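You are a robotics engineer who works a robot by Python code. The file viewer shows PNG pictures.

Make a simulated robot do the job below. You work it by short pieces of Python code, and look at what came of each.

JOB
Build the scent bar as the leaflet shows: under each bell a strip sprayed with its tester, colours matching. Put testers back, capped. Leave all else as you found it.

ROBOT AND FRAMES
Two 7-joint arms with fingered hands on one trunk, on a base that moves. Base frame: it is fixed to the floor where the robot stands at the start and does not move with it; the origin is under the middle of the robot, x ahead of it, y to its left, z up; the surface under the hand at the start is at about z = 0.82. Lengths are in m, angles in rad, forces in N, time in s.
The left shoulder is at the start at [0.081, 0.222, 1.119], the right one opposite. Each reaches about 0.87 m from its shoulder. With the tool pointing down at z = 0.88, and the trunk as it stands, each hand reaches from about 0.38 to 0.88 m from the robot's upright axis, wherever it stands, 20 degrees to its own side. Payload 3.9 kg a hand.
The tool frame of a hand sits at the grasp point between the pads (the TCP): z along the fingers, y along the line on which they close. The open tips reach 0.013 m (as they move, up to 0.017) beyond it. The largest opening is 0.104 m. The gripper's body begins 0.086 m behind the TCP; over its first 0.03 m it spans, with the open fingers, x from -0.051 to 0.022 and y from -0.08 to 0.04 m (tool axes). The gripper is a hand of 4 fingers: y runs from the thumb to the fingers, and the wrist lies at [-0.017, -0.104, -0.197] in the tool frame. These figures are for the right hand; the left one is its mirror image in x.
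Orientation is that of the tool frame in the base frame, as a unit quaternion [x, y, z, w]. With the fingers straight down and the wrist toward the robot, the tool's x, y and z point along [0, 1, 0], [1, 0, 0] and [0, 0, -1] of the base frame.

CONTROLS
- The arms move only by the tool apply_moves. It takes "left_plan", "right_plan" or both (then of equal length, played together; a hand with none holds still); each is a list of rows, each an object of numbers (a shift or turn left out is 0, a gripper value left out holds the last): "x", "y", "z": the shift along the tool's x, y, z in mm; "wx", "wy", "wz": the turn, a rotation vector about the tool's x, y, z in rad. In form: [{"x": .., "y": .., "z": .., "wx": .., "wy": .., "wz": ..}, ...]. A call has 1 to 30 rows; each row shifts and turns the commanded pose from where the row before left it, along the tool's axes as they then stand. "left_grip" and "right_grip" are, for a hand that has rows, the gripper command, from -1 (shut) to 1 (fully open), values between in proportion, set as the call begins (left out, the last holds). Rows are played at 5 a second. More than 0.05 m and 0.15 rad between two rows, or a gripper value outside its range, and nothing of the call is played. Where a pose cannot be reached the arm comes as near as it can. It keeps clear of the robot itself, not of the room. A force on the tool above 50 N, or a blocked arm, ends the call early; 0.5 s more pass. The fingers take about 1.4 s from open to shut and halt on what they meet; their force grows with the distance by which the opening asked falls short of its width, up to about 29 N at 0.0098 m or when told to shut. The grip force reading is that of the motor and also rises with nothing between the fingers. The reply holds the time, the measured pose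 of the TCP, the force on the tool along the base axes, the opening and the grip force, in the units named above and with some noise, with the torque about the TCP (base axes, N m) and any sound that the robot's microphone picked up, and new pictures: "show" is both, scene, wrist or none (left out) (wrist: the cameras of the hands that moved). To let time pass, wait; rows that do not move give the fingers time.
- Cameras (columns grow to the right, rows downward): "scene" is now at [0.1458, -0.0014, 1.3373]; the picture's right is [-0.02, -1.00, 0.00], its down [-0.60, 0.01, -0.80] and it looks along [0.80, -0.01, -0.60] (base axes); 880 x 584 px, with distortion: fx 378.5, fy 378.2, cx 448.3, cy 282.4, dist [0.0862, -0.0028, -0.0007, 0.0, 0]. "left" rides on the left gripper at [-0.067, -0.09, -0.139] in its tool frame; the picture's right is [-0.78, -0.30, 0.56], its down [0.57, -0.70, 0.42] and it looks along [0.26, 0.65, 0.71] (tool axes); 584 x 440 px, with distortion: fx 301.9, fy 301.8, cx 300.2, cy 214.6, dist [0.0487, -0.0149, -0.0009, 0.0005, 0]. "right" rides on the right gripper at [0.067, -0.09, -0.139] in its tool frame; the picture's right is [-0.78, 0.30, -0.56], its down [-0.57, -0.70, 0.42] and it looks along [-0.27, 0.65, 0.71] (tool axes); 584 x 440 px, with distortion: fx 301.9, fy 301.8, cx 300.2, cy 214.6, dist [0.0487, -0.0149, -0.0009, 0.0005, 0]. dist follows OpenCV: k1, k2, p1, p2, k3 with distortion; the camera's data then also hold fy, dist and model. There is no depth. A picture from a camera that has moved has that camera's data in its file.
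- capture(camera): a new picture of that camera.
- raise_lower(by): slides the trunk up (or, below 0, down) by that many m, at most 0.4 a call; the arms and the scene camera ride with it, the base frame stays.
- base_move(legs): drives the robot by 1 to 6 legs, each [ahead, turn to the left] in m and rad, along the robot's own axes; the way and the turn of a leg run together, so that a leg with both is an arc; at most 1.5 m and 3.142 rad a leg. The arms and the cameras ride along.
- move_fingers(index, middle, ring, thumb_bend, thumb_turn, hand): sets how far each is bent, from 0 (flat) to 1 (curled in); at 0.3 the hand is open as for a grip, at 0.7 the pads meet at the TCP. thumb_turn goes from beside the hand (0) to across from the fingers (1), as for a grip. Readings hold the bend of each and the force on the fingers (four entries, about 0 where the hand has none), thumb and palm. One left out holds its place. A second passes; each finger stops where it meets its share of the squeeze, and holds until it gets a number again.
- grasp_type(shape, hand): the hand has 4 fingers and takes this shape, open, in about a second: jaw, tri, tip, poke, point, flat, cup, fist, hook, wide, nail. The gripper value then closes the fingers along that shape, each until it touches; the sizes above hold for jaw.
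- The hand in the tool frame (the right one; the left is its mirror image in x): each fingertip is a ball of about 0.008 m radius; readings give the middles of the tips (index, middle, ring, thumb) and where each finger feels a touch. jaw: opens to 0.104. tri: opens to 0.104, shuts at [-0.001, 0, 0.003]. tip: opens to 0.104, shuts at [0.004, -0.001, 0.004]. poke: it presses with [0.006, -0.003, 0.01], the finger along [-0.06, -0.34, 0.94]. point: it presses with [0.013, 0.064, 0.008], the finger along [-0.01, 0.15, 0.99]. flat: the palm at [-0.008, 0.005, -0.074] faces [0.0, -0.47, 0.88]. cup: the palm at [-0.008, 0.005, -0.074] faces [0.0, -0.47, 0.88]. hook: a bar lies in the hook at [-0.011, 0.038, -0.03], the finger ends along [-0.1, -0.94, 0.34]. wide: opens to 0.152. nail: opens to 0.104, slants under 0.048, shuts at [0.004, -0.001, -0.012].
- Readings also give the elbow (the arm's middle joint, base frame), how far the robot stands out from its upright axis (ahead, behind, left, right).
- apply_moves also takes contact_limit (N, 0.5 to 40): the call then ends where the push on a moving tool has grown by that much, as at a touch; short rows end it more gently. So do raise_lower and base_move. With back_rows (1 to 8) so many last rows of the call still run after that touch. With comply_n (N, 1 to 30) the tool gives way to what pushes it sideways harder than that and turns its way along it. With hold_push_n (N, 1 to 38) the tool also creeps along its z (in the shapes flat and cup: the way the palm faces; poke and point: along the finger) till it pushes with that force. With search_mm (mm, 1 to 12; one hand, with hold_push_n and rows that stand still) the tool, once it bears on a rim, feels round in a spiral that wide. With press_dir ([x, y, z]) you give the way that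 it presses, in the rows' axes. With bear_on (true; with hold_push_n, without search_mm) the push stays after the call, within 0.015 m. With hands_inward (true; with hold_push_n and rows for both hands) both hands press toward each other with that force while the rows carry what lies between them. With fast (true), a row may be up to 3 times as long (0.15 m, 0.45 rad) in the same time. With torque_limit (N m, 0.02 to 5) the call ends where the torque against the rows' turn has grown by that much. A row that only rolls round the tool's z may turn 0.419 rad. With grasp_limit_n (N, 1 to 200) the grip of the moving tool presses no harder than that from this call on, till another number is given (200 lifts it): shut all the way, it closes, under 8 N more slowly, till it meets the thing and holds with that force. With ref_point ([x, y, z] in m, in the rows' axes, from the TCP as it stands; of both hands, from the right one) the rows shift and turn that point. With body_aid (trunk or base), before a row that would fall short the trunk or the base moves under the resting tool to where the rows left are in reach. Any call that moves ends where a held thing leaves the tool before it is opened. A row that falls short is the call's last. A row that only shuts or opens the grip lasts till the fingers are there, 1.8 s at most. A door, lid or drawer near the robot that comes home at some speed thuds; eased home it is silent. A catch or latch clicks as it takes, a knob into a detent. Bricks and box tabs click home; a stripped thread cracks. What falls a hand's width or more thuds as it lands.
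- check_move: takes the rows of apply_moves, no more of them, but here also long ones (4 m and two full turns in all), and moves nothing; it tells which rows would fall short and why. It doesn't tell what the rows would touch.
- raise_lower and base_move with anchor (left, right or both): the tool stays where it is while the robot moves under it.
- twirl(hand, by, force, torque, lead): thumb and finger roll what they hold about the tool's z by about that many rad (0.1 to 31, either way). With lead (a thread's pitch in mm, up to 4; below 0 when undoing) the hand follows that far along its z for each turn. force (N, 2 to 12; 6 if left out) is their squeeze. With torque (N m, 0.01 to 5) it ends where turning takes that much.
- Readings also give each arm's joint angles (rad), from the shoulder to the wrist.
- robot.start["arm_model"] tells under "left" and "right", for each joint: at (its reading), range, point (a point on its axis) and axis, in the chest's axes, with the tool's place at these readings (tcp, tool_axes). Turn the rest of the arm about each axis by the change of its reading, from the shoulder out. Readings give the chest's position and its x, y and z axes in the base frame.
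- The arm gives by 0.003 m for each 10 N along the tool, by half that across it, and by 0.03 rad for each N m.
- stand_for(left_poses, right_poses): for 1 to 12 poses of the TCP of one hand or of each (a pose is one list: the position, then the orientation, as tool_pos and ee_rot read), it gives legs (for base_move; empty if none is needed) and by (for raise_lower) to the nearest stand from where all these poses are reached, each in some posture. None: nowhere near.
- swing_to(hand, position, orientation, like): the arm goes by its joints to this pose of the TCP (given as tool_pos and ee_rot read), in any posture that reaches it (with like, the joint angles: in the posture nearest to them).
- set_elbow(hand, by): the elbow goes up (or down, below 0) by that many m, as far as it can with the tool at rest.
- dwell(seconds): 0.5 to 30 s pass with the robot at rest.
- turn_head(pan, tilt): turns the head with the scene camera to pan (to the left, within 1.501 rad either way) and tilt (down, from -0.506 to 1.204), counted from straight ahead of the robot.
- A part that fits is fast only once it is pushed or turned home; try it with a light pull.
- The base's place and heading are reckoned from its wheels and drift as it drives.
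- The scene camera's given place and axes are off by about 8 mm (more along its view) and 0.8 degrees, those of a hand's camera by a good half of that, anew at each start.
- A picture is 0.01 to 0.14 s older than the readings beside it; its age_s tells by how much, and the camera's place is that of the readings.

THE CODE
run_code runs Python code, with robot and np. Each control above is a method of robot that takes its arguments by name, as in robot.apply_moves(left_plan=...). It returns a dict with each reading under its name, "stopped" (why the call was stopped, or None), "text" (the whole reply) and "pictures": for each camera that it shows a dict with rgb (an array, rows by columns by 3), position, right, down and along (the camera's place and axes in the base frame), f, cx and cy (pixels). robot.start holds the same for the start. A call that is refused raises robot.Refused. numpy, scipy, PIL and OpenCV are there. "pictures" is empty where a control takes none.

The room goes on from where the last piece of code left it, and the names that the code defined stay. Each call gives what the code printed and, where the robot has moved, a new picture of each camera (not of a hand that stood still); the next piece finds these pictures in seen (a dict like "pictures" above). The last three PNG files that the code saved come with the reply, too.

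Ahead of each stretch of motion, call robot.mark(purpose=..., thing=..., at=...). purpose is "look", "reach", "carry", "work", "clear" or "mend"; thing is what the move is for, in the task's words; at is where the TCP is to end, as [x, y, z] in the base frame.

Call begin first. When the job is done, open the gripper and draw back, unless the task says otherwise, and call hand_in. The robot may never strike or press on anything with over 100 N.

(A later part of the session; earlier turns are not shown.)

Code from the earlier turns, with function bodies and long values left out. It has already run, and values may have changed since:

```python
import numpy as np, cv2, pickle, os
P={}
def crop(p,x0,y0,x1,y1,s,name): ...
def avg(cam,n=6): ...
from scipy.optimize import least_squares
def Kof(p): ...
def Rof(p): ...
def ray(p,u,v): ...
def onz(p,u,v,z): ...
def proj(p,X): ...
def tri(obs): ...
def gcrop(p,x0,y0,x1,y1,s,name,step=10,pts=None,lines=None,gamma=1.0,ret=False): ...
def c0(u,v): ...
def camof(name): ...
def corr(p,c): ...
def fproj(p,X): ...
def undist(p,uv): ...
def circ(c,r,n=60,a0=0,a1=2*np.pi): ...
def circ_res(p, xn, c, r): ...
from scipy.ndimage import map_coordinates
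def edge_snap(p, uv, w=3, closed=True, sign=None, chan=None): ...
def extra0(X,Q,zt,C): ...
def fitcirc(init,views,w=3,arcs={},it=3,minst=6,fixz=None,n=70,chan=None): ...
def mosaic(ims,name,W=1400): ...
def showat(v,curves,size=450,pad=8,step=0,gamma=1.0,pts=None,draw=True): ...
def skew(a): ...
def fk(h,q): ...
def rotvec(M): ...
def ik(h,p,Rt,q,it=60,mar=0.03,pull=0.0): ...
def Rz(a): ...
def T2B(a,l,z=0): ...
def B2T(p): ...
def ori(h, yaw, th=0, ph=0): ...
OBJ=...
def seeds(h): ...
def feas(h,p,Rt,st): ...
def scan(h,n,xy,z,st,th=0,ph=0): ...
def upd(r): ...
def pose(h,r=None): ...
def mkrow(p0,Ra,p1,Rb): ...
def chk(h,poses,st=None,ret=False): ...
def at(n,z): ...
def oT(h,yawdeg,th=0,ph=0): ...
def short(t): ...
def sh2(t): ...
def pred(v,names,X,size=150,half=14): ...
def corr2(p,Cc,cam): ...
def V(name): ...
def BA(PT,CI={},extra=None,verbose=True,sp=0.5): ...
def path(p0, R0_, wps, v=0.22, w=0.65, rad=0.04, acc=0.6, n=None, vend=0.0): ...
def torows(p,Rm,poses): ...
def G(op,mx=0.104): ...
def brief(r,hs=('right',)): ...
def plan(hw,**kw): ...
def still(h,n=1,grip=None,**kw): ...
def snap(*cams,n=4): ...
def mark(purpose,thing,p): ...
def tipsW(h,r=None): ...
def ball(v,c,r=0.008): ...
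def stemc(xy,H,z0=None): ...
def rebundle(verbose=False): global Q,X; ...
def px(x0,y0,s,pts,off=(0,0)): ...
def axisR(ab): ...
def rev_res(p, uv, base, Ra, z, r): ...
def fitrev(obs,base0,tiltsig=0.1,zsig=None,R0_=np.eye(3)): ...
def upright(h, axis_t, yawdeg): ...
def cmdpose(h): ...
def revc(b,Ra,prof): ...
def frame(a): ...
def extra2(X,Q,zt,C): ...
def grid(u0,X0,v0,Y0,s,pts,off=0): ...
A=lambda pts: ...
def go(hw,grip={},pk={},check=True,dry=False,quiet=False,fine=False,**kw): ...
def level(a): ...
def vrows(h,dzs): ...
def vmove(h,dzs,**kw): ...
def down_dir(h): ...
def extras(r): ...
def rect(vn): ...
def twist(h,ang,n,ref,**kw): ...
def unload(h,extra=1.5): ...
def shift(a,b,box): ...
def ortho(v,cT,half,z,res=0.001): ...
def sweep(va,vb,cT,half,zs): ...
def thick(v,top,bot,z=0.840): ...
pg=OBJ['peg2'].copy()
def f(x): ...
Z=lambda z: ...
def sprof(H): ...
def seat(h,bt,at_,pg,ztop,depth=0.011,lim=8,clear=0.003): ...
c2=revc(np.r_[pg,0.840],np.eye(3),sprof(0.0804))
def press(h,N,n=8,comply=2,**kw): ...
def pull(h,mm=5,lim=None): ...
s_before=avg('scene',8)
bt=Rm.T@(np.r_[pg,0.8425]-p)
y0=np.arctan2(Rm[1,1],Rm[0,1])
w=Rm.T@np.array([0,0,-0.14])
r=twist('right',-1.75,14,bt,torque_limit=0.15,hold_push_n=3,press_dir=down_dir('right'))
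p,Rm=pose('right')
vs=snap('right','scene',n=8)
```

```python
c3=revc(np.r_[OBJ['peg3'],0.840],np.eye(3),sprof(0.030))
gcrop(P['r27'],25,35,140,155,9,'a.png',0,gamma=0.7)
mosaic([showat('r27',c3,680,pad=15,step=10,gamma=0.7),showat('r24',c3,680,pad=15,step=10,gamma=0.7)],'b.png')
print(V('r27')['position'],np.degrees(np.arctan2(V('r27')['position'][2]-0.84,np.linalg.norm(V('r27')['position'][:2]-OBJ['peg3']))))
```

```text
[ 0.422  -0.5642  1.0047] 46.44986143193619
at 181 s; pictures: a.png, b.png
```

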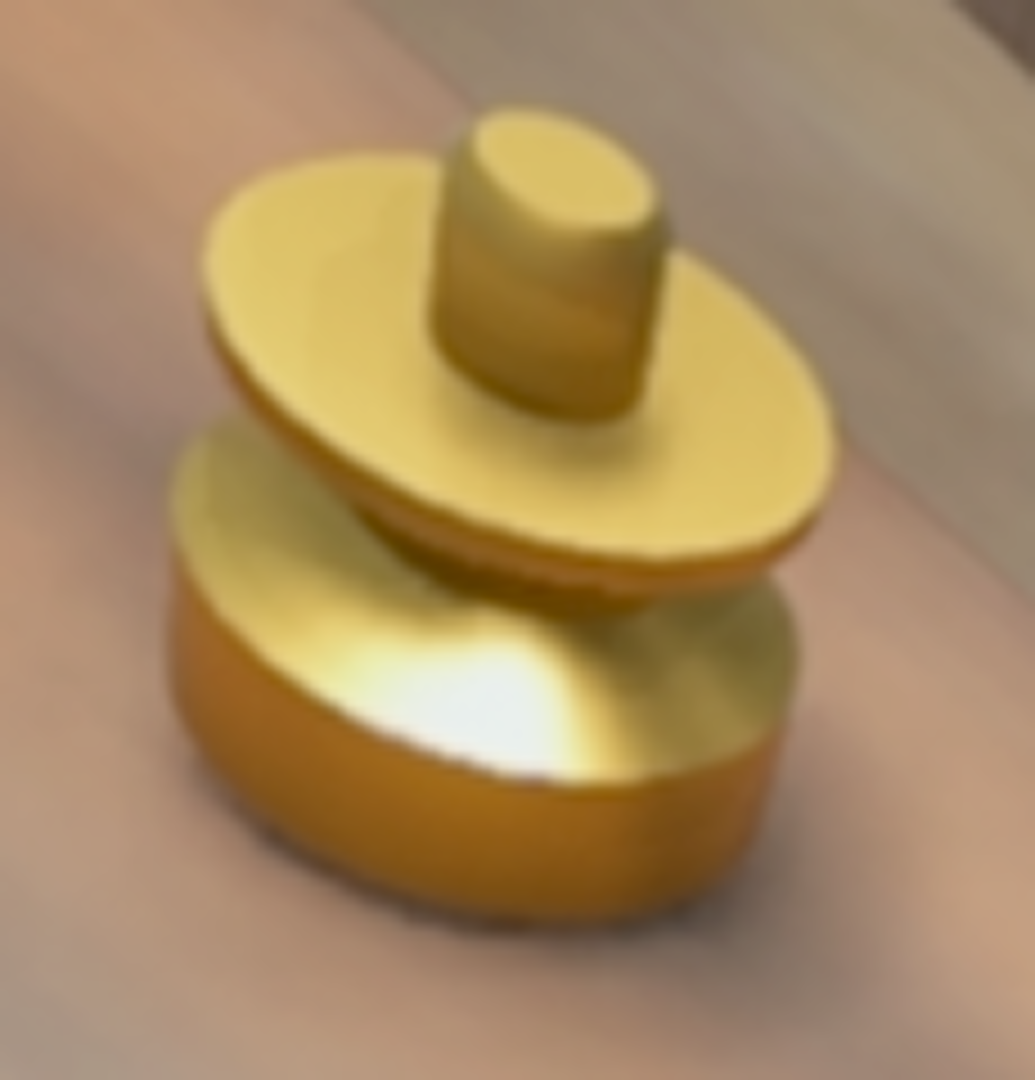

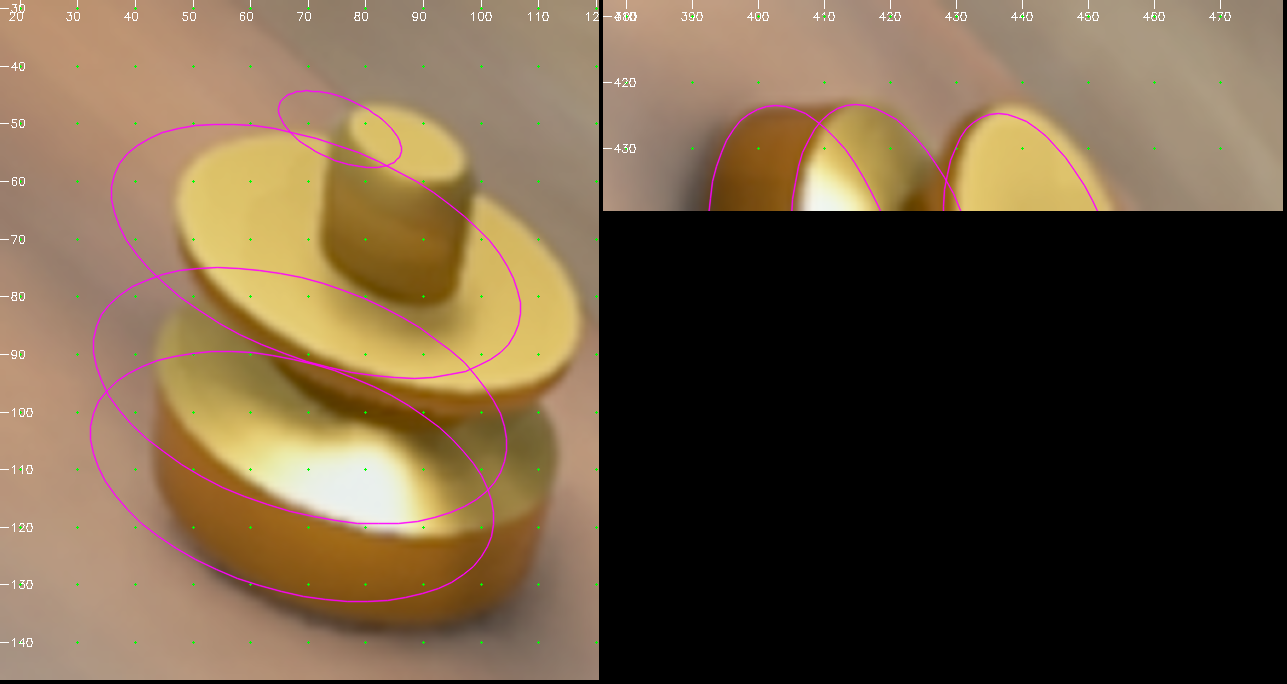

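```python
mark('work','light pull on the tall stem',pose('right')[0]+[0,0,0.002])
r=press('right',4,7,comply=1)
z0=pose('right')[0][2]; s_seated=avg('scene',8); r_seated=avg('right',4)
for i in range(8):
    r=upd(robot.apply_moves(right_plan=vrows('right',[3 if i==0 else 1.5,0,0,0])))
    dz=(pose('right')[0][2]-z0)*1000
    print(i,round(dz,1),r.get('right_mean force'),r['right_torque']); 
    if dz>3.0 or r['right_mean force'][2]<-12: break
extras(r)
```

```text
press [ 0.3319 -0.4874  0.8731] [-1.0, -0.1, 3.0] [-0.03, -0.11, 0.01] op 0.002 [25.4, 17.4, 0.0, 0.0, 28.0, 0.0] None
[]
0 0.3 [-0.46, 1.07, -3.75] [0.0, -0.23, 0.01]
1 0.5 [-0.36, 2.35, -7.36] [-0.04, -0.2, 0.02]
2 0.3 [-0.63, 2.49, -11.02] [-0.05, -0.22, 0.0]
3 0.4 [-0.78, 2.82, -13.39] [-0.09, -0.28, 0.01]
[]
at 186 s; pictures: scene
```

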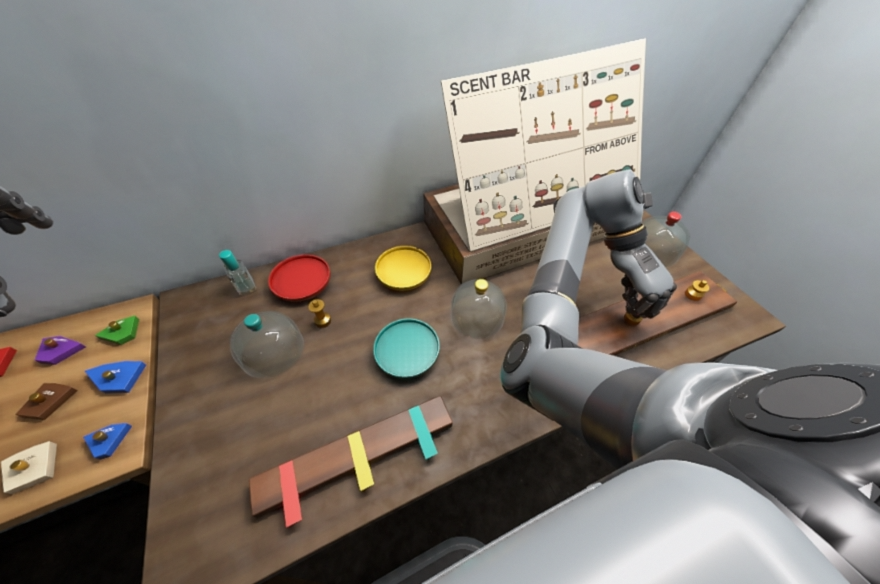

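```python
p,Rm=pose('right')
mark('clear','let go of the tall stem and wind the wrist back',np.r_[pg,0.882])
r=upd(robot.apply_moves(right_plan=vrows('right',[unload('right',0)[0]]*2)))
r=still('right',1,grip=G(0.045))
ws=[(np.r_[pg,0.882],oT('right',y)) for y in (-130,-70,-10,30)]
r=go({'right':ws},pk=dict(v=0.2,w=0.72,acc=1.0,rad=0.02))
vs=snap('right','scene',n=10)
mosaic([showat('s25',c2,450,pad=10,step=5,gamma=0.6),showat('sb',c2,450,pad=10,step=5,gamma=0.6),showat(vs[1],c2,450,pad=10,step=5,gamma=0.6),showat('r25',c2,680,pad=10,step=10,gamma=0.6),showat(vs[0],c2,680,pad=10,step=10,gamma=0.6)],'a.png')
for k in ['s25','sb','s27']:
    a,b_=P[vs[1]]['rgb'],P[k]['rgb']
    d1=shift(a,b_,(623,316,641,327));d2=shift(a,b_,(558,335,575,352));d3=shift(a,b_,(572,228,588,246))
    print(k,d1,d2,d3,'rel',d1[0]-d2[0])
print(fproj(V(vs[1]),np.r_[pg,0.85])-fproj(V(vs[1]),np.r_[pg,0.851]))
```

```text
unload -5.9
right T [ 0.4523 -0.3758  0.873 ] B [ 0.3294 -0.4872  0.873 ] F [-0.5, 0.2, 0.1] M [-0.01, 0.03, -0.01] op 0.0455 gf 0.0 ff [0.0, 0.1, 0.0, 0.0, 0.0, 0.0]
   q [0.663, 0.012, 1.108, 1.213, -1.161, -1.974, 2.035] elbowT [ 0.3621 -0.07    1.045 ] z [-0.0846  0.0056 -0.9964] tips [[0.0101, 0.0309, 0.004], [-0.0112, 0.0309, 0.0046], [-0.0301, -0.0078, -0.0544], [0.0, -0.0313, 0.0029]]
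t 188.5 stopped None chest z 1.2612 {'left_mean force': [-0.02, -0.02, 0.05], 'right_mean force': [-0.24, 1.6, -0.91], "right joints allow a turn about the tool's z of": [1.047, -0.873]}
26 rows
right T [ 0.4491 -0.3803  0.8821] B [ 0.325  -0.4906  0.8821] F [-0.8, 0.7, 0.2] M [-0.02, 0.02, -0.01] op 0.0452 gf 0.1 ff [0.1, 0.0, 0.0, 0.1, 0.1, 0.0]
   q [-0.522, 0.84, 0.517, 1.834, 1.452, -1.194, -0.866] elbowT [ 0.0572 -0.2799  1.0994] z [ 0.  0. -1.] tips [[0.0101, 0.0309, 0.004], [-0.0104, 0.0292, 0.0035], [-0.0301, -0.0078, -0.0544], [0.0, -0.0313, 0.0029]]
t 194.1 stopped None chest z 1.2611 {"right joints allow a turn about the tool's z of": [4.712, -2.618]}
views ['r28', 's28']
s25 (array([ 0.5083, -0.3009]), np.float64(0.9783985441253938)) (array([ 0.2594, -0.2737]), np.float64(0.991983535921441)) (array([ 0.3153, -0.3717]), np.float64(0.9968101752643846)) rel [ 0.2489 -0.0272]
sb (array([ 0.5918, -0.1421]), np.float64(0.9314619871877464)) (array([ 0.1802, -0.3435]), np.float64(0.986331789857801)) (array([ 0.1471, -0.41  ]), np.float64(0.9972302052190954)) rel [0.4116 0.2014]
s27 (array([-0.5572, -0.0701]), np.float64(0.611775608140826)) (array([-0.2361, -6.8394]), np.float64(0.30883134596346157)) (array([-7.7228, -5.3133]), np.float64(0.35372194945571567)) rel [-0.3211  6.7693]
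[[-0.2076  0.2894]]
at 194 s; pictures: scene, right, a.png
```

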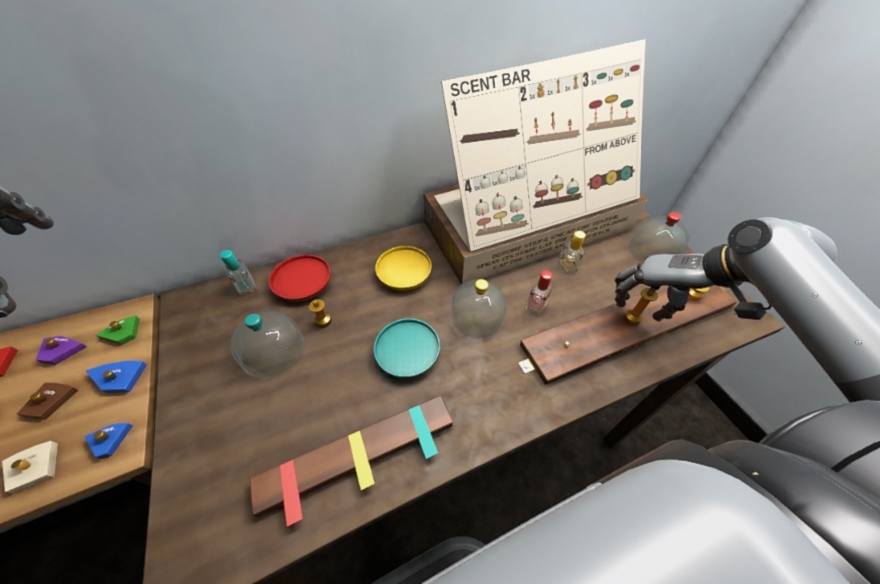

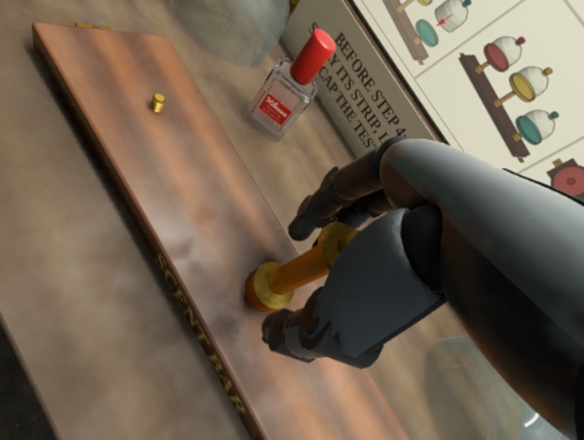

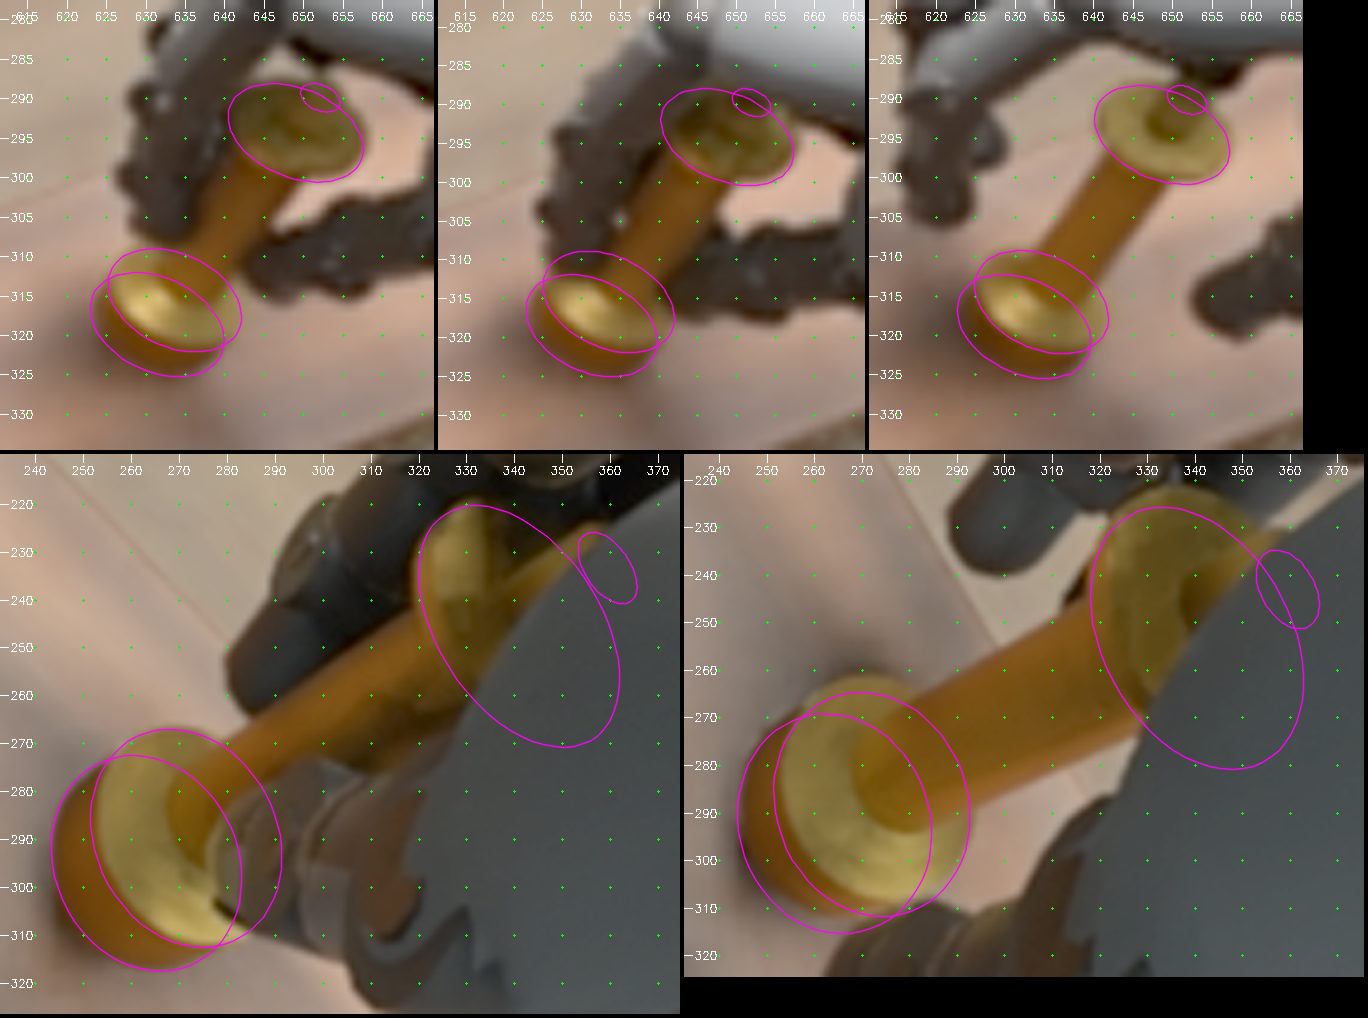

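```python
a,b_=P['s17']['rgb'],P['s20']['rgb']
print('short, twirl:',shift(a,b_,(683,288,698,302))[0]-shift(a,b_,(625,310,640,325))[0])
pc0,Rc0=cmdpose('right')
mark('work','turn the tall stem home',pc0)
r=still('right',1,grip=-1)
p,Rm=pose('right'); y0=np.arctan2(Rm[1,1],Rm[0,1])
ref=np.mean([t for t in r['right_touch'][:2] if t is not None],0)*0.55+np.array(r['right_touch'][3])*0.45; print(ref,Rm.T@(np.r_[pg,p[2]]-p))
rows=[{'wz':0.1}]+[{'wz':0.2}]*17+[{'wz':0.1}]
print(robot.check_move(right_plan=rows)['text'].split('\n')[0])
r=upd(robot.apply_moves(right_plan=rows,torque_limit=0.15)); brief(r); extras(r)
p,Rm=pose('right');print('turned',(np.arctan2(Rm[1,1],Rm[0,1])-y0)%(2*np.pi)-2*np.pi)
```

```text
short, twirl: [-0.0675  0.1569]
right T [ 0.449  -0.3806  0.8818] B [ 0.3249 -0.4908  0.8818] F [-0.9, 0.1, -0.3] M [0.0, -0.02, -0.05] op 0.0043 gf 20.6 ff [6.7, 1.8, 0.0, 0.0, 9.1, 0.0]
   q [-0.522, 0.84, 0.517, 1.834, 1.45, -1.194, -0.862] elbowT [ 0.0572 -0.2799  1.0994] z [-0.0028 -0.0003 -1.    ] tips [[0.0079, 0.0126, 0.0047], [-0.0111, 0.0053, 0.0031], [-0.0299, -0.0067, -0.0556], [0.0001, -0.0132, 0.0031]]
t 196.0 stopped None chest z 1.2611 {'left_mean force': [-0.1, 0.13, -0.17], 'right_mean force': [0.29, 0.14, 0.16], 'right_touch': [[0.0062, 0.0079, 0.0052], [-0.005, 0.0042, 0.0032], None, [0.0014, -0.0071, 0.0033]], "right joints allow a turn about the tool's z of": [4.712, -2.618]}
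[0.001  0.0001 0.0038] [-0.0004 -0.     -0.    ]
every row is in reach
right T [ 0.4507 -0.3753  0.8804] B [ 0.328  -0.4862  0.8804] F [6.9, 9.1, 0.1] M [0.03, 0.02, 0.04] op 0.0011 gf 28.6 ff [22.3, 5.8, 0.0, 0.1, 29.8, 0.0]
   q [0.651, 0.028, 1.103, 1.281, -1.063, -2.023, 2.061] elbowT [ 0.3591 -0.0735  1.0407] z [-0.0007  0.0072 -1.    ] tips [[0.0081, 0.0132, 0.0042], [-0.0109, 0.0001, -0.0001], [-0.0301, -0.0049, -0.0652], [-0.0019, -0.01, 0.0022]]
t 200.2 stopped None chest z 1.2613 {'right_touch': [[0.0053, 0.01, 0.0038], [-0.0058, 0.0021, 0.0005], None, [0.0004, -0.0049, 0.0014]], "right joints allow a turn about the tool's z of": [1.047, -1.047]}
[]
turned -3.5935720826511353
at 200 s; pictures: scene, right
```

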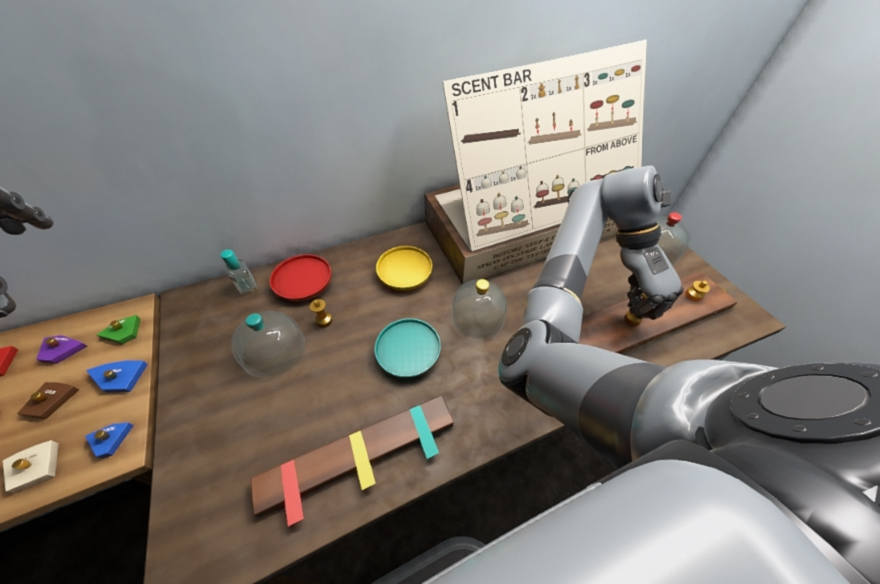

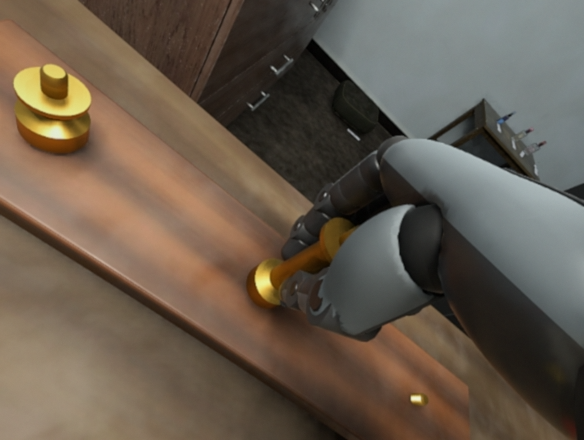

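```python
mark('clear','let go of the tall stem and wind the wrist back',pc0)
r=upd(robot.apply_moves(right_plan=[{'x':0.0}]*2+[{'wz':-0.1}]+[{'wz':-0.25}]*13+[{'wz':-0.15},{'wz':-0.1}],right_grip=G(0.045))); brief(r)
vs=snap('right','scene',n=10)
a,b_=P['s28']['rgb'],P[vs[1]]['rgb']
d2=shift(a,b_,(558,335,575,352))[0]
print('scene foot',shift(a,b_,(622,308,643,327))[0]-d2,'flange',shift(a,b_,(640,290,658,302))[0]-d2)
a,b_=P['r28']['rgb'],P[vs[0]]['rgb']
def shift2(a,b,box):
    x0,y0,x1,y1=box; m=cv2.matchTemplate(b[max(y0-15,0):y1+15,max(x0-15,0):x1+15],a[y0:y1,x0:x1],cv2.TM_CCOEFF_NORMED); _,_,_,l=cv2.minMaxLoc(m)
    dx,dy=l[0]+max(x0-15,0)-x0,l[1]+max(y0-15,0)-y0; d,c=shift(a,np.roll(b,(-dy,-dx),(0,1)),box); return d+[dx,dy],round(c,3)
for n,box in dict(foot=(240,258,285,308),flange=(315,220,345,262),peg1=(145,88,172,118),text=(160,255,235,400),grain=(195,215,235,290),corner=(25,16,70,60)).items(): print(n,shift2(a,b_,box))
print(fproj(V(vs[0]),np.r_[pg,0.85])-fproj(V(vs[0]),np.r_[pg,0.851]),V(vs[0])['position']-V('r28')['position'])
mosaic([showat('r28',c2,680,pad=10,step=10,gamma=0.6),showat(vs[0],c2,680,pad=10,step=10,gamma=0.6)],'a.png')
```

```text
right T [ 0.4495 -0.379   0.8816] B [ 0.3258 -0.4894  0.8816] F [-0.2, 0.0, -0.9] M [0.03, 0.0, -0.01] op 0.045 gf 0.1 ff [0.0, 0.0, 0.0, 0.0, 0.0, 0.1]
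   q [-0.517, 0.826, 0.518, 1.838, 1.436, -1.199, -0.864] elbowT [ 0.0584 -0.2791  1.0976] z [ 0.0003 -0.0028 -1.    ] tips [[0.0099, 0.0301, 0.0038], [-0.0112, 0.0309, 0.0042], [-0.0291, -0.0068, -0.0546], [0.0003, -0.0312, 0.0025]]
t 206.7 stopped None chest z 1.2624 {"right joints allow a turn about the tool's z of": [4.712, -2.618]}
views ['r29', 's29']
scene foot [-0.1391  0.0889] flange [-0.4295  0.3479]
foot (array([0.2495, 1.0975]), np.float64(0.993))
flange (array([0.3679, 0.1743]), np.float64(0.955))
peg1 (array([-0.4375, -0.4668]), np.float64(0.992))
text (array([0.3603, 1.2289]), np.float64(0.999))
grain (array([0.2261, 0.5529]), np.float64(0.999))
corner (array([-1.7361, -1.2809]), np.float64(0.999))
[[-0.7605  0.3916]] [-0.0005  0.0003 -0.0014]
at 207 s; pictures: scene, right, a.png
```

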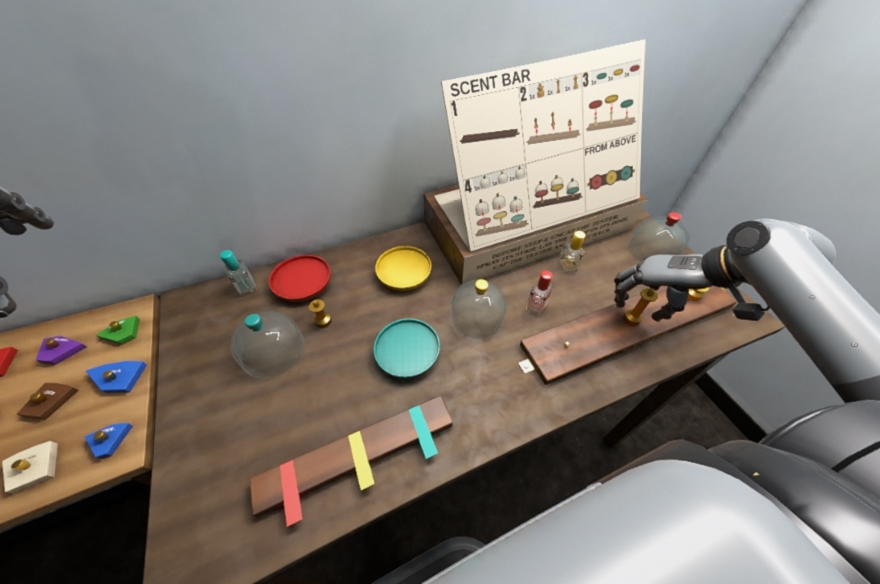

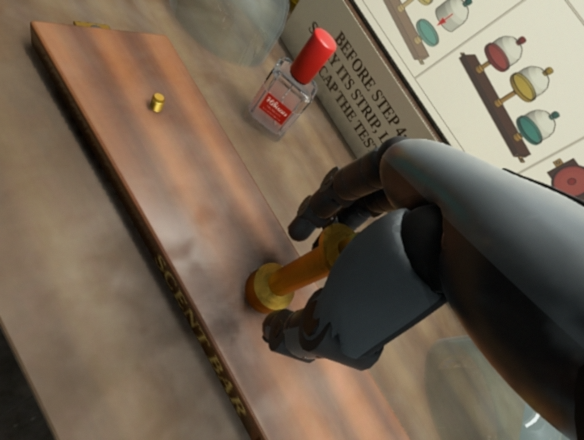

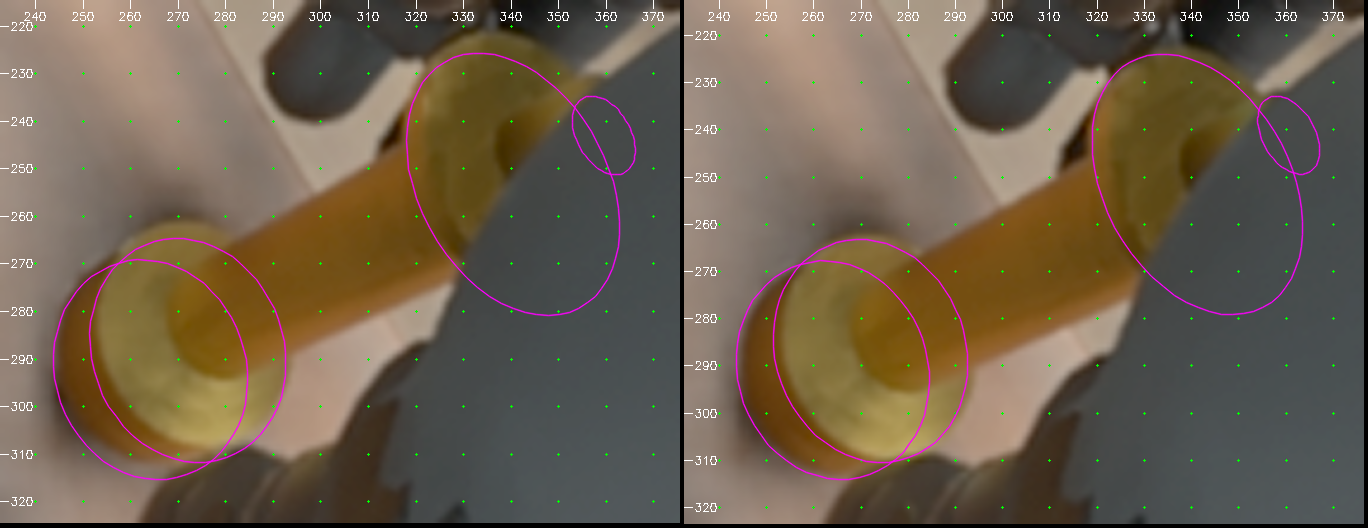

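```python
def sinkmeas(va,vb,xy,Hs_=(0.0022,0.0129),zb=0.840,show=False):
    a,b_=P[va]['rgb'],P[vb]['rgb']; pa=V(va); cT=B2T(xy)
    poly=fproj(pa,np.array([T2B(0.408,cT[1]-0.06,zb),T2B(0.408,min(cT[1]+0.2,-0.16),zb),T2B(0.49,min(cT[1]+0.2,-0.16),zb),T2B(0.49,cT[1]-0.06,zb)]))
    m=np.zeros(a.shape[:2],np.uint8); cv2.fillPoly(m,[poly.astype(np.int32)],255)
    foot=np.zeros_like(m); cv2.fillConvexPoly(foot,cv2.convexHull(np.vstack([fproj(pa,circ([*xy,zb+z],0.0165)) for z in Hs_]).astype(np.int32)),255)
    hand=np.zeros_like(m); cv2.fillPoly(hand,[np.array([(272,250),(282,205),(380,120),(584,120),(584,440),(300,440),(252,350),(256,308),(274,300)])],255)
    m[(cv2.dilate(foot,np.ones((15,15)))>0)|(hand>0)]=0; foot[hand>0]=0
    g=lambda im:cv2.GaussianBlur(cv2.cvtColor(im,cv2.COLOR_RGB2GRAY).astype(np.float32),(0,0),0.8)
    A,B=g(a),g(b_); A=A-cv2.GaussianBlur(A,(0,0),12);B=B-cv2.GaussianBlur(B,(0,0),12)
    def fit(mask,f,x0):
        yy,xx=np.nonzero(mask); Av=A[yy,xx]
        def res(x):
            u,v=f(x,xx,yy); Bv=map_coordinates(B,[v,u],order=1); k=np.polyfit(Bv,Av,1); return np.polyval(k,Bv)-Av
        return least_squares(res,x0,loss='soft_l1',diff_step=None,x_scale=1.0,method='trf').x
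    def Hf(x,xx,yy):
        X_=(xx-262)/150;Y_=(yy-285)/150
        return xx+x[0]+x[2]*X_+x[3]*Y_+x[6]*X_*X_+x[7]*X_*Y_,yy+x[1]+x[4]*X_+x[5]*Y_+x[6]*X_*Y_+x[7]*Y_*Y_
    xb=fit(m,Hf,np.full(8,0.01)); xf=fit(foot,lambda x,xx,yy:(xx+x[0],yy+x[1]),xb[:2])
    yy,xx=np.nonzero(foot); u,v=Hf(xb,xx.mean(),yy.mean()); db=np.array([u-xx.mean(),v-yy.mean()])
    dz=(fproj(pa,[*xy,0.85])-fproj(pa,[*xy,0.851]))[0]
    d=xf-db; print('board',db,'foot',xf,'rel',d,'sink mm',d@dz/(dz@dz),'across px',np.cross(d,dz)/np.linalg.norm(dz))
sinkmeas('r28','r29',pg)
a,b_=P['s28']['rgb'],P['s29']['rgb']
for box in [(558,335,575,352),(572,228,588,246),(520,335,550,383),(590,335,660,362),(625,316,641,327),(622,308,643,327),(632,300,645,312),(641,294,658,302)]: print(box,shift(a,b_,box))
```

```text
board [0.216  0.4887] foot [0.2791 0.8839] rel [0.0631 0.3952] sink mm 0.14815832462056583 across px 0.38007893987174535
(558, 335, 575, 352) (array([0.0148, 0.1147]), np.float64(0.9936837177825761))
(572, 228, 588, 246) (array([-0.0599,  0.0674]), np.float64(0.9992355311679605))
(520, 335, 550, 383) (array([-0.0572,  0.1026]), np.float64(0.9989902219585146))
(590, 335, 660, 362) (array([-0.1879,  0.1364]), np.float64(0.9989638450938726))
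(625, 316, 641, 327) (array([-0.1125,  0.2551]), np.float64(0.9952203431343786))
(622, 308, 643, 327) (array([-0.1243,  0.2036]), np.float64(0.9931178556610105))
(632, 300, 645, 312) (array([-0.1636,  0.2599]), np.float64(0.9997072842700527))
(641, 294, 658, 302) (array([-0.2975,  0.4104]), np.float64(0.9889787002680378))
at 207 s; pictures: none, as the robot has not moved
```

```python
mark('work','turn the tall stem under a light pull',pose('right')[0])
r=still('right',1,grip=-1)
p0,Rm=pose('right')
r=upd(robot.apply_moves(right_plan=vrows('right',[2,2,0,0]))); print('pull',r['right_mean force'],pose('right')[0]-p0)
rows=[{'wz':0.075}]+[{'wz':0.145}]*23+[{'wz':0.075},{'x':0.0},{'x':0.0}]
r=upd(robot.apply_moves(right_plan=rows,torque_limit=0.15,ref_point=[0.0016,0.0012,0])); brief(r); extras(r)
print('moved',pose('right')[0]-p0)
```

```text
right T [ 0.4497 -0.3801  0.8822] B [ 0.3257 -0.4906  0.8822] F [-0.8, 0.5, 0.0] M [0.01, -0.01, 0.03] op 0.0072 gf 28.9 ff [3.5, 0.5, 0.1, 0.0, 3.8, 0.0]
   q [-0.515, 0.826, 0.518, 1.834, 1.435, -1.201, -0.862] elbowT [ 0.0547 -0.2799  1.0974] z [-0.0012 -0.0016 -1.    ] tips [[0.0077, 0.0129, 0.0046], [-0.0111, 0.0055, 0.0029], [-0.0291, -0.0068, -0.0546], [-0.0001, -0.0143, 0.0036]]
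t 208.6 stopped None chest z 1.2624 {'left_mean force': [-0.18, 0.03, 0.01], 'right_mean force': [0.23, 0.07, 0.07], 'right_touch': [[0.0053, 0.0071, 0.0047], [-0.0039, 0.0033, 0.0032], None, [0.0025, -0.0074, 0.0025]], "right joints allow a turn about the tool's z of": [4.712, -2.618]}
pull [-2.71, 0.63, -5.57] [-0.0004 -0.0009  0.0002]
right T [ 0.4504 -0.3753  0.8836] B [ 0.3277 -0.4861  0.8836] F [-0.8, 3.0, -5.6] M [-0.08, 0.06, 0.02] op 0.0 gf 29.0 ff [22.8, 0.0, 0.0, 0.0, 26.0, 0.1]
   q [0.595, 0.003, 1.026, 1.34, -1.042, -2.009, 1.977] elbowT [ 0.3445 -0.0672  1.0283] z [-0.0027  0.003  -1.    ] tips [[0.0081, 0.0138, 0.0051], [-0.0106, -0.0041, -0.0015], [-0.0302, -0.0058, -0.0642], [-0.0009, -0.0112, 0.0023]]
t 215.3 stopped None chest z 1.262 {'left_mean force': [-0.2, -0.15, 0.17], 'right_mean force': [0.06, 4.51, -6.05], 'right_touch': [[0.0061, 0.0092, 0.0053], None, None, [0.0013, -0.0054, 0.002]], "right joints allow a turn about the tool's z of": [1.222, -6.109]}
[]
moved [0.002  0.0045 0.0014]
at 215 s; pictures: scene, right
```

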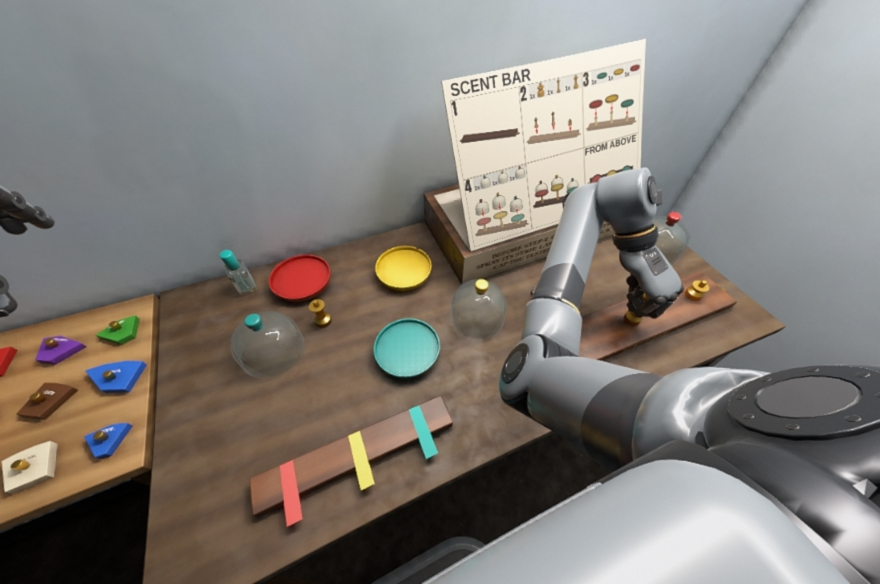

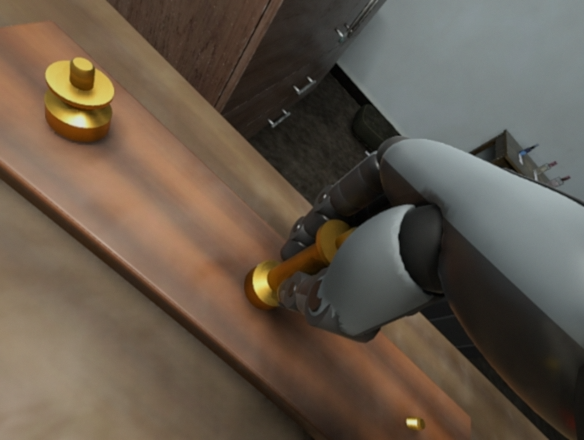

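```python
mark('clear','let go of the tall stem and wind the wrist back',pc0)
r=upd(robot.apply_moves(right_plan=[{'z':2.0},{'z':2.0}]+[{'wz':-0.1}]+[{'wz':-0.25}]*13+[{'wz':-0.135}],right_grip=G(0.045))); brief(r)
vs=snap('right','scene',n=10)
sinkmeas('r28',vs[0],pg);sinkmeas('r29',vs[0],pg)
a,b_=P['s28']['rgb'],P[vs[1]]['rgb']
for box in [(558,335,575,352),(572,228,588,246),(520,335,550,383),(590,335,660,362),(625,316,641,327),(622,308,643,327),(632,300,645,312),(641,294,658,302)]: print(box,shift(a,b_,box))
mosaic([showat('r28',c2,680,pad=10,step=10,gamma=0.6),showat(vs[0],c2,680,pad=10,step=10,gamma=0.6)],'a.png')
```

```text
right T [ 0.4501 -0.3765  0.8817] B [ 0.3271 -0.4872  0.8817] F [-0.2, 0.1, -0.4] M [-0.01, 0.01, 0.01] op 0.0455 gf 0.0 ff [0.0, 0.0, 0.1, 0.1, 0.0, 0.0]
   q [-0.525, 0.838, 0.51, 1.841, 1.447, -1.182, -0.855] elbowT [ 0.0529 -0.2809  1.1   ] z [ 0.0016 -0.0012 -1.    ] tips [[0.0103, 0.0299, 0.0039], [-0.0111, 0.0301, 0.0041], [-0.0297, -0.0067, -0.0535], [0.0006, -0.0306, 0.0032]]
t 219.7 stopped None chest z 1.2621 {"right joints allow a turn about the tool's z of": [4.712, -2.618]}
views ['r30', 's30']
board [0.4224 3.0077] foot [0.636  4.7034] rel [0.2136 1.6958] sink mm 0.6961159632454513 across px 1.6047419757494725
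board [0.1609 2.4672] foot [0.3616 3.5551] rel [0.2007 1.0879] sink mm 0.3736667086704134 across px 1.0590906048042033
(558, 335, 575, 352) (array([ 0.0138, -0.1057]), np.float64(0.9937922849281335))
(572, 228, 588, 246) (array([ 0.058 , -0.0825]), np.float64(0.9990377077477638))
(520, 335, 550, 383) (array([ 0.0212, -0.0489]), np.float64(0.9995665954396341))
(590, 335, 660, 362) (array([-0.4006,  0.1367]), np.float64(0.998575122889082))
(625, 316, 641, 327) (array([-0.2444,  0.2131]), np.float64(0.9889731090100891))
(622, 308, 643, 327) (array([-0.181 ,  0.3059]), np.float64(0.9859635414842532))
(632, 300, 645, 312) (array([-0.1153,  0.2255]), np.float64(0.999475403408527))
(641, 294, 658, 302) (array([-0.3035,  0.4968]), np.float64(0.9883711580106256))
at 220 s; pictures: scene, right, a.png
```

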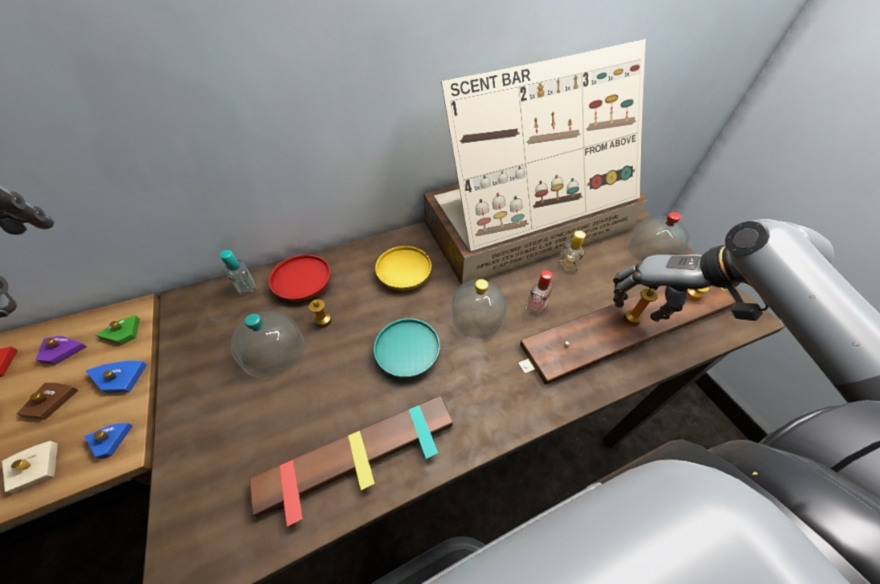

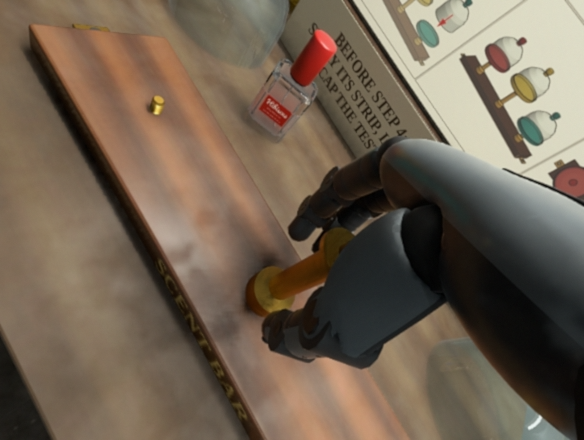

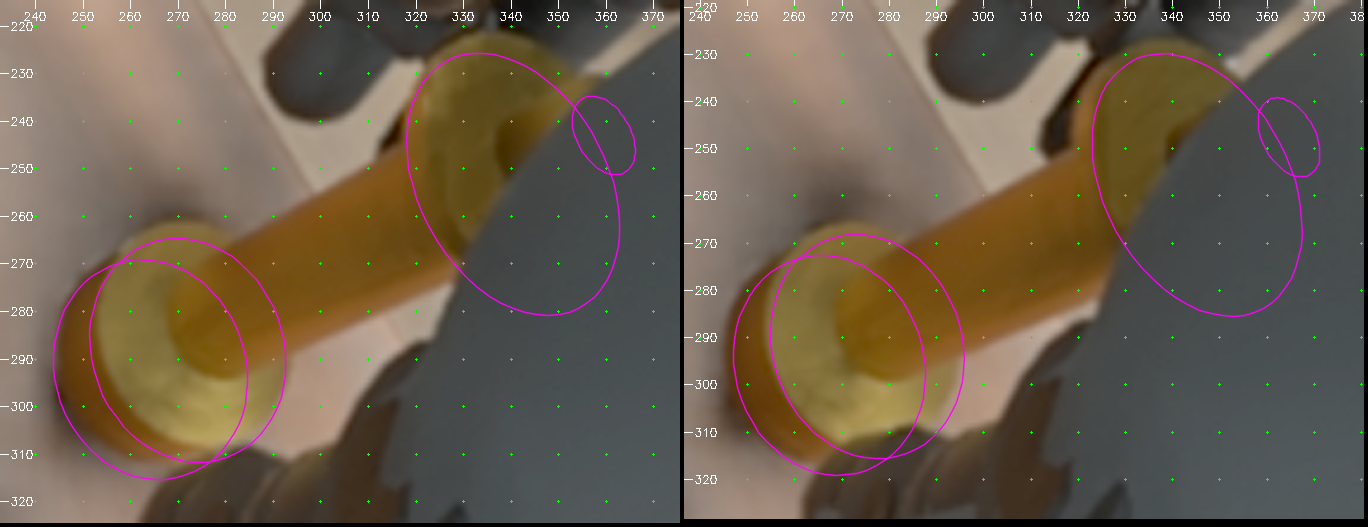

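```python
def yawof(h):
    Rm=pose(h)[1]; return np.arctan2(Rm[1,1],Rm[0,1])
def rollrows(ang,step=0.3):
    n=max(1,int(np.ceil(abs(ang)/step))); w=np.r_[0.45,np.ones(max(n-1,1)),0.55]; w=w/w.sum()*ang
    return [{'wz':float(a)} for a in w]
def stroke(h,ang,tl,step=0.25,close=True,**kw):
    if close: r=upd(robot.apply_moves(**{h+'_plan':[{'x':0.0}],h+'_grip':-1}))
    y0=yawof(h)
    r=upd(robot.apply_moves(**{h+'_plan':rollrows(ang,step)},torque_limit=tl,**kw))
    t=(y0-yawof(h)+0.5)%(2*np.pi)-0.5
    print('turned',round(t,2),pose(h)[0],r[h+'_ft_force'],r[h+'_torque'],r[h+'_finger forces'],r['t'],(r['stopped'] or '')[:90]); extras(r) if not r['stopped'] else None
    return t,r
def windback(h,ang,op,mx=0.104,step=0.33):
    r=upd(robot.apply_moves(**{h+'_plan':[{'x':0.0}]*2+rollrows(-ang,step),h+'_grip':G(op,mx)}))
    print('back',pose(h)[0],r[h+'_ft_force'],r['t'],r['stopped']); return r
tot=10.35
for i in range(4):
    mark('work','screw the tall stem home',pose('right')[0])
    t,r=stroke('right',3.5,0.13); tot+=t
    if r['stopped']: break
    mark('reach','new grip on the tall stem',pose('right')[0])
    r=windback('right',t,0.032)
    b_=avg('scene',8)['rgb']; print('total',tot,'sink mm',(shift(a,b_,(622,308,643,327))[0]-shift(a,b_,(520,335,550,383))[0])@np.array([-0.2076,0.2894])/0.1269)
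```

```text
turned 3.5 [ 0.325  -0.4888  0.881 ] [-3.0, 2.1, -0.6] [0.02, 0.14, 0.06] [21.6, 12.9, 0.0, 0.0, 26.0, 0.1] 226.2 
[]
back [ 0.3281 -0.4876  0.8832] [-0.6, 0.2, -0.2] 230.5 None
total 13.85135765512279 sink mm 1.755104016967927
turned 3.5 [ 0.3247 -0.4873  0.8817] [-2.9, 2.4, 0.1] [0.02, 0.12, 0.01] [22.9, 13.2, 0.0, 0.0, 25.1, 0.0] 235.4 
[]
back [ 0.3273 -0.4895  0.882 ] [0.1, -0.7, -0.2] 240.3 None
total 17.354311021556207 sink mm 2.6349199417729237
turned 2.05 [ 0.3259 -0.4893  0.8816] [-0.6, 1.2, 0.3] [-0.1, 0.0, 0.17] [26.2, 14.9, 0.0, 0.0, 29.2, 0.0] 244.8 stopped in row 11 (right hand): the torque grew by the amount asked; the commanded pose is
at 245 s; pictures: scene, right
```

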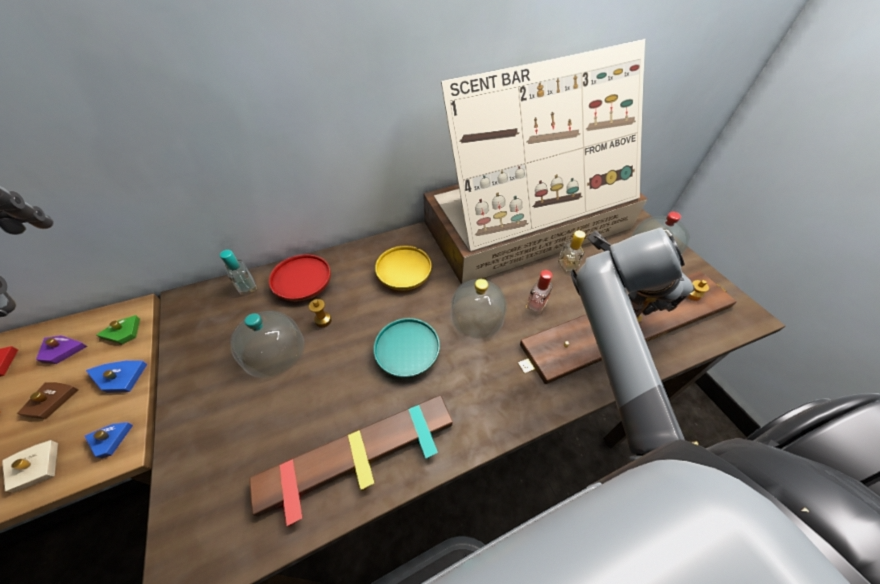

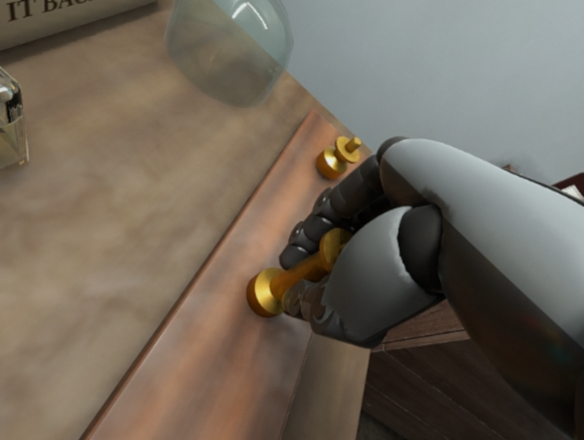

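```python
y0=yawof('right')
r=upd(robot.apply_moves(right_plan=[{'wz':0.05}]*8+[{'x':0.0}],torque_limit=0.15)); brief(r)
print('turned',y0-yawof('right'))
```

```text
right T [ 0.4501 -0.3788  0.8832] B [ 0.3264 -0.4894  0.8832] F [-2.0, -1.7, 0.4] M [-0.08, 0.07, 0.28] op 0.0029 gf 29.1 ff [31.6, 16.6, 0.0, 0.1, 32.1, 0.0]
   q [-0.161, 0.208, 0.318, 1.925, -0.396, -1.674, 1.272] elbowT [ 0.1432 -0.1289  0.9798] z [-0.0046 -0.0134 -0.9999] tips [[0.0074, 0.0081, 0.0042], [-0.0116, 0.0062, 0.0043], [-0.0303, -0.0035, -0.0653], [-0.0047, -0.0127, 0.0018]]
t 246.0 stopped stopped in row 4 (right hand): the torque grew by the amount asked; the commanded pose is now the measured one chest z 1.2615 {'right_touch': [[0.0036, 0.005, 0.0031], [-0.0071, 0.0041, 0.0066], None, [-0.0038, -0.0084, 0.0019]], "right joints allow a turn about the tool's z of": [2.618, -4.887], 'stopped in row 4 (right hand)': 'the torque grew by the amount asked; the commanded pose is now the measured one'}
turned 0.13352571126632484
at 246 s; pictures: scene, right
```

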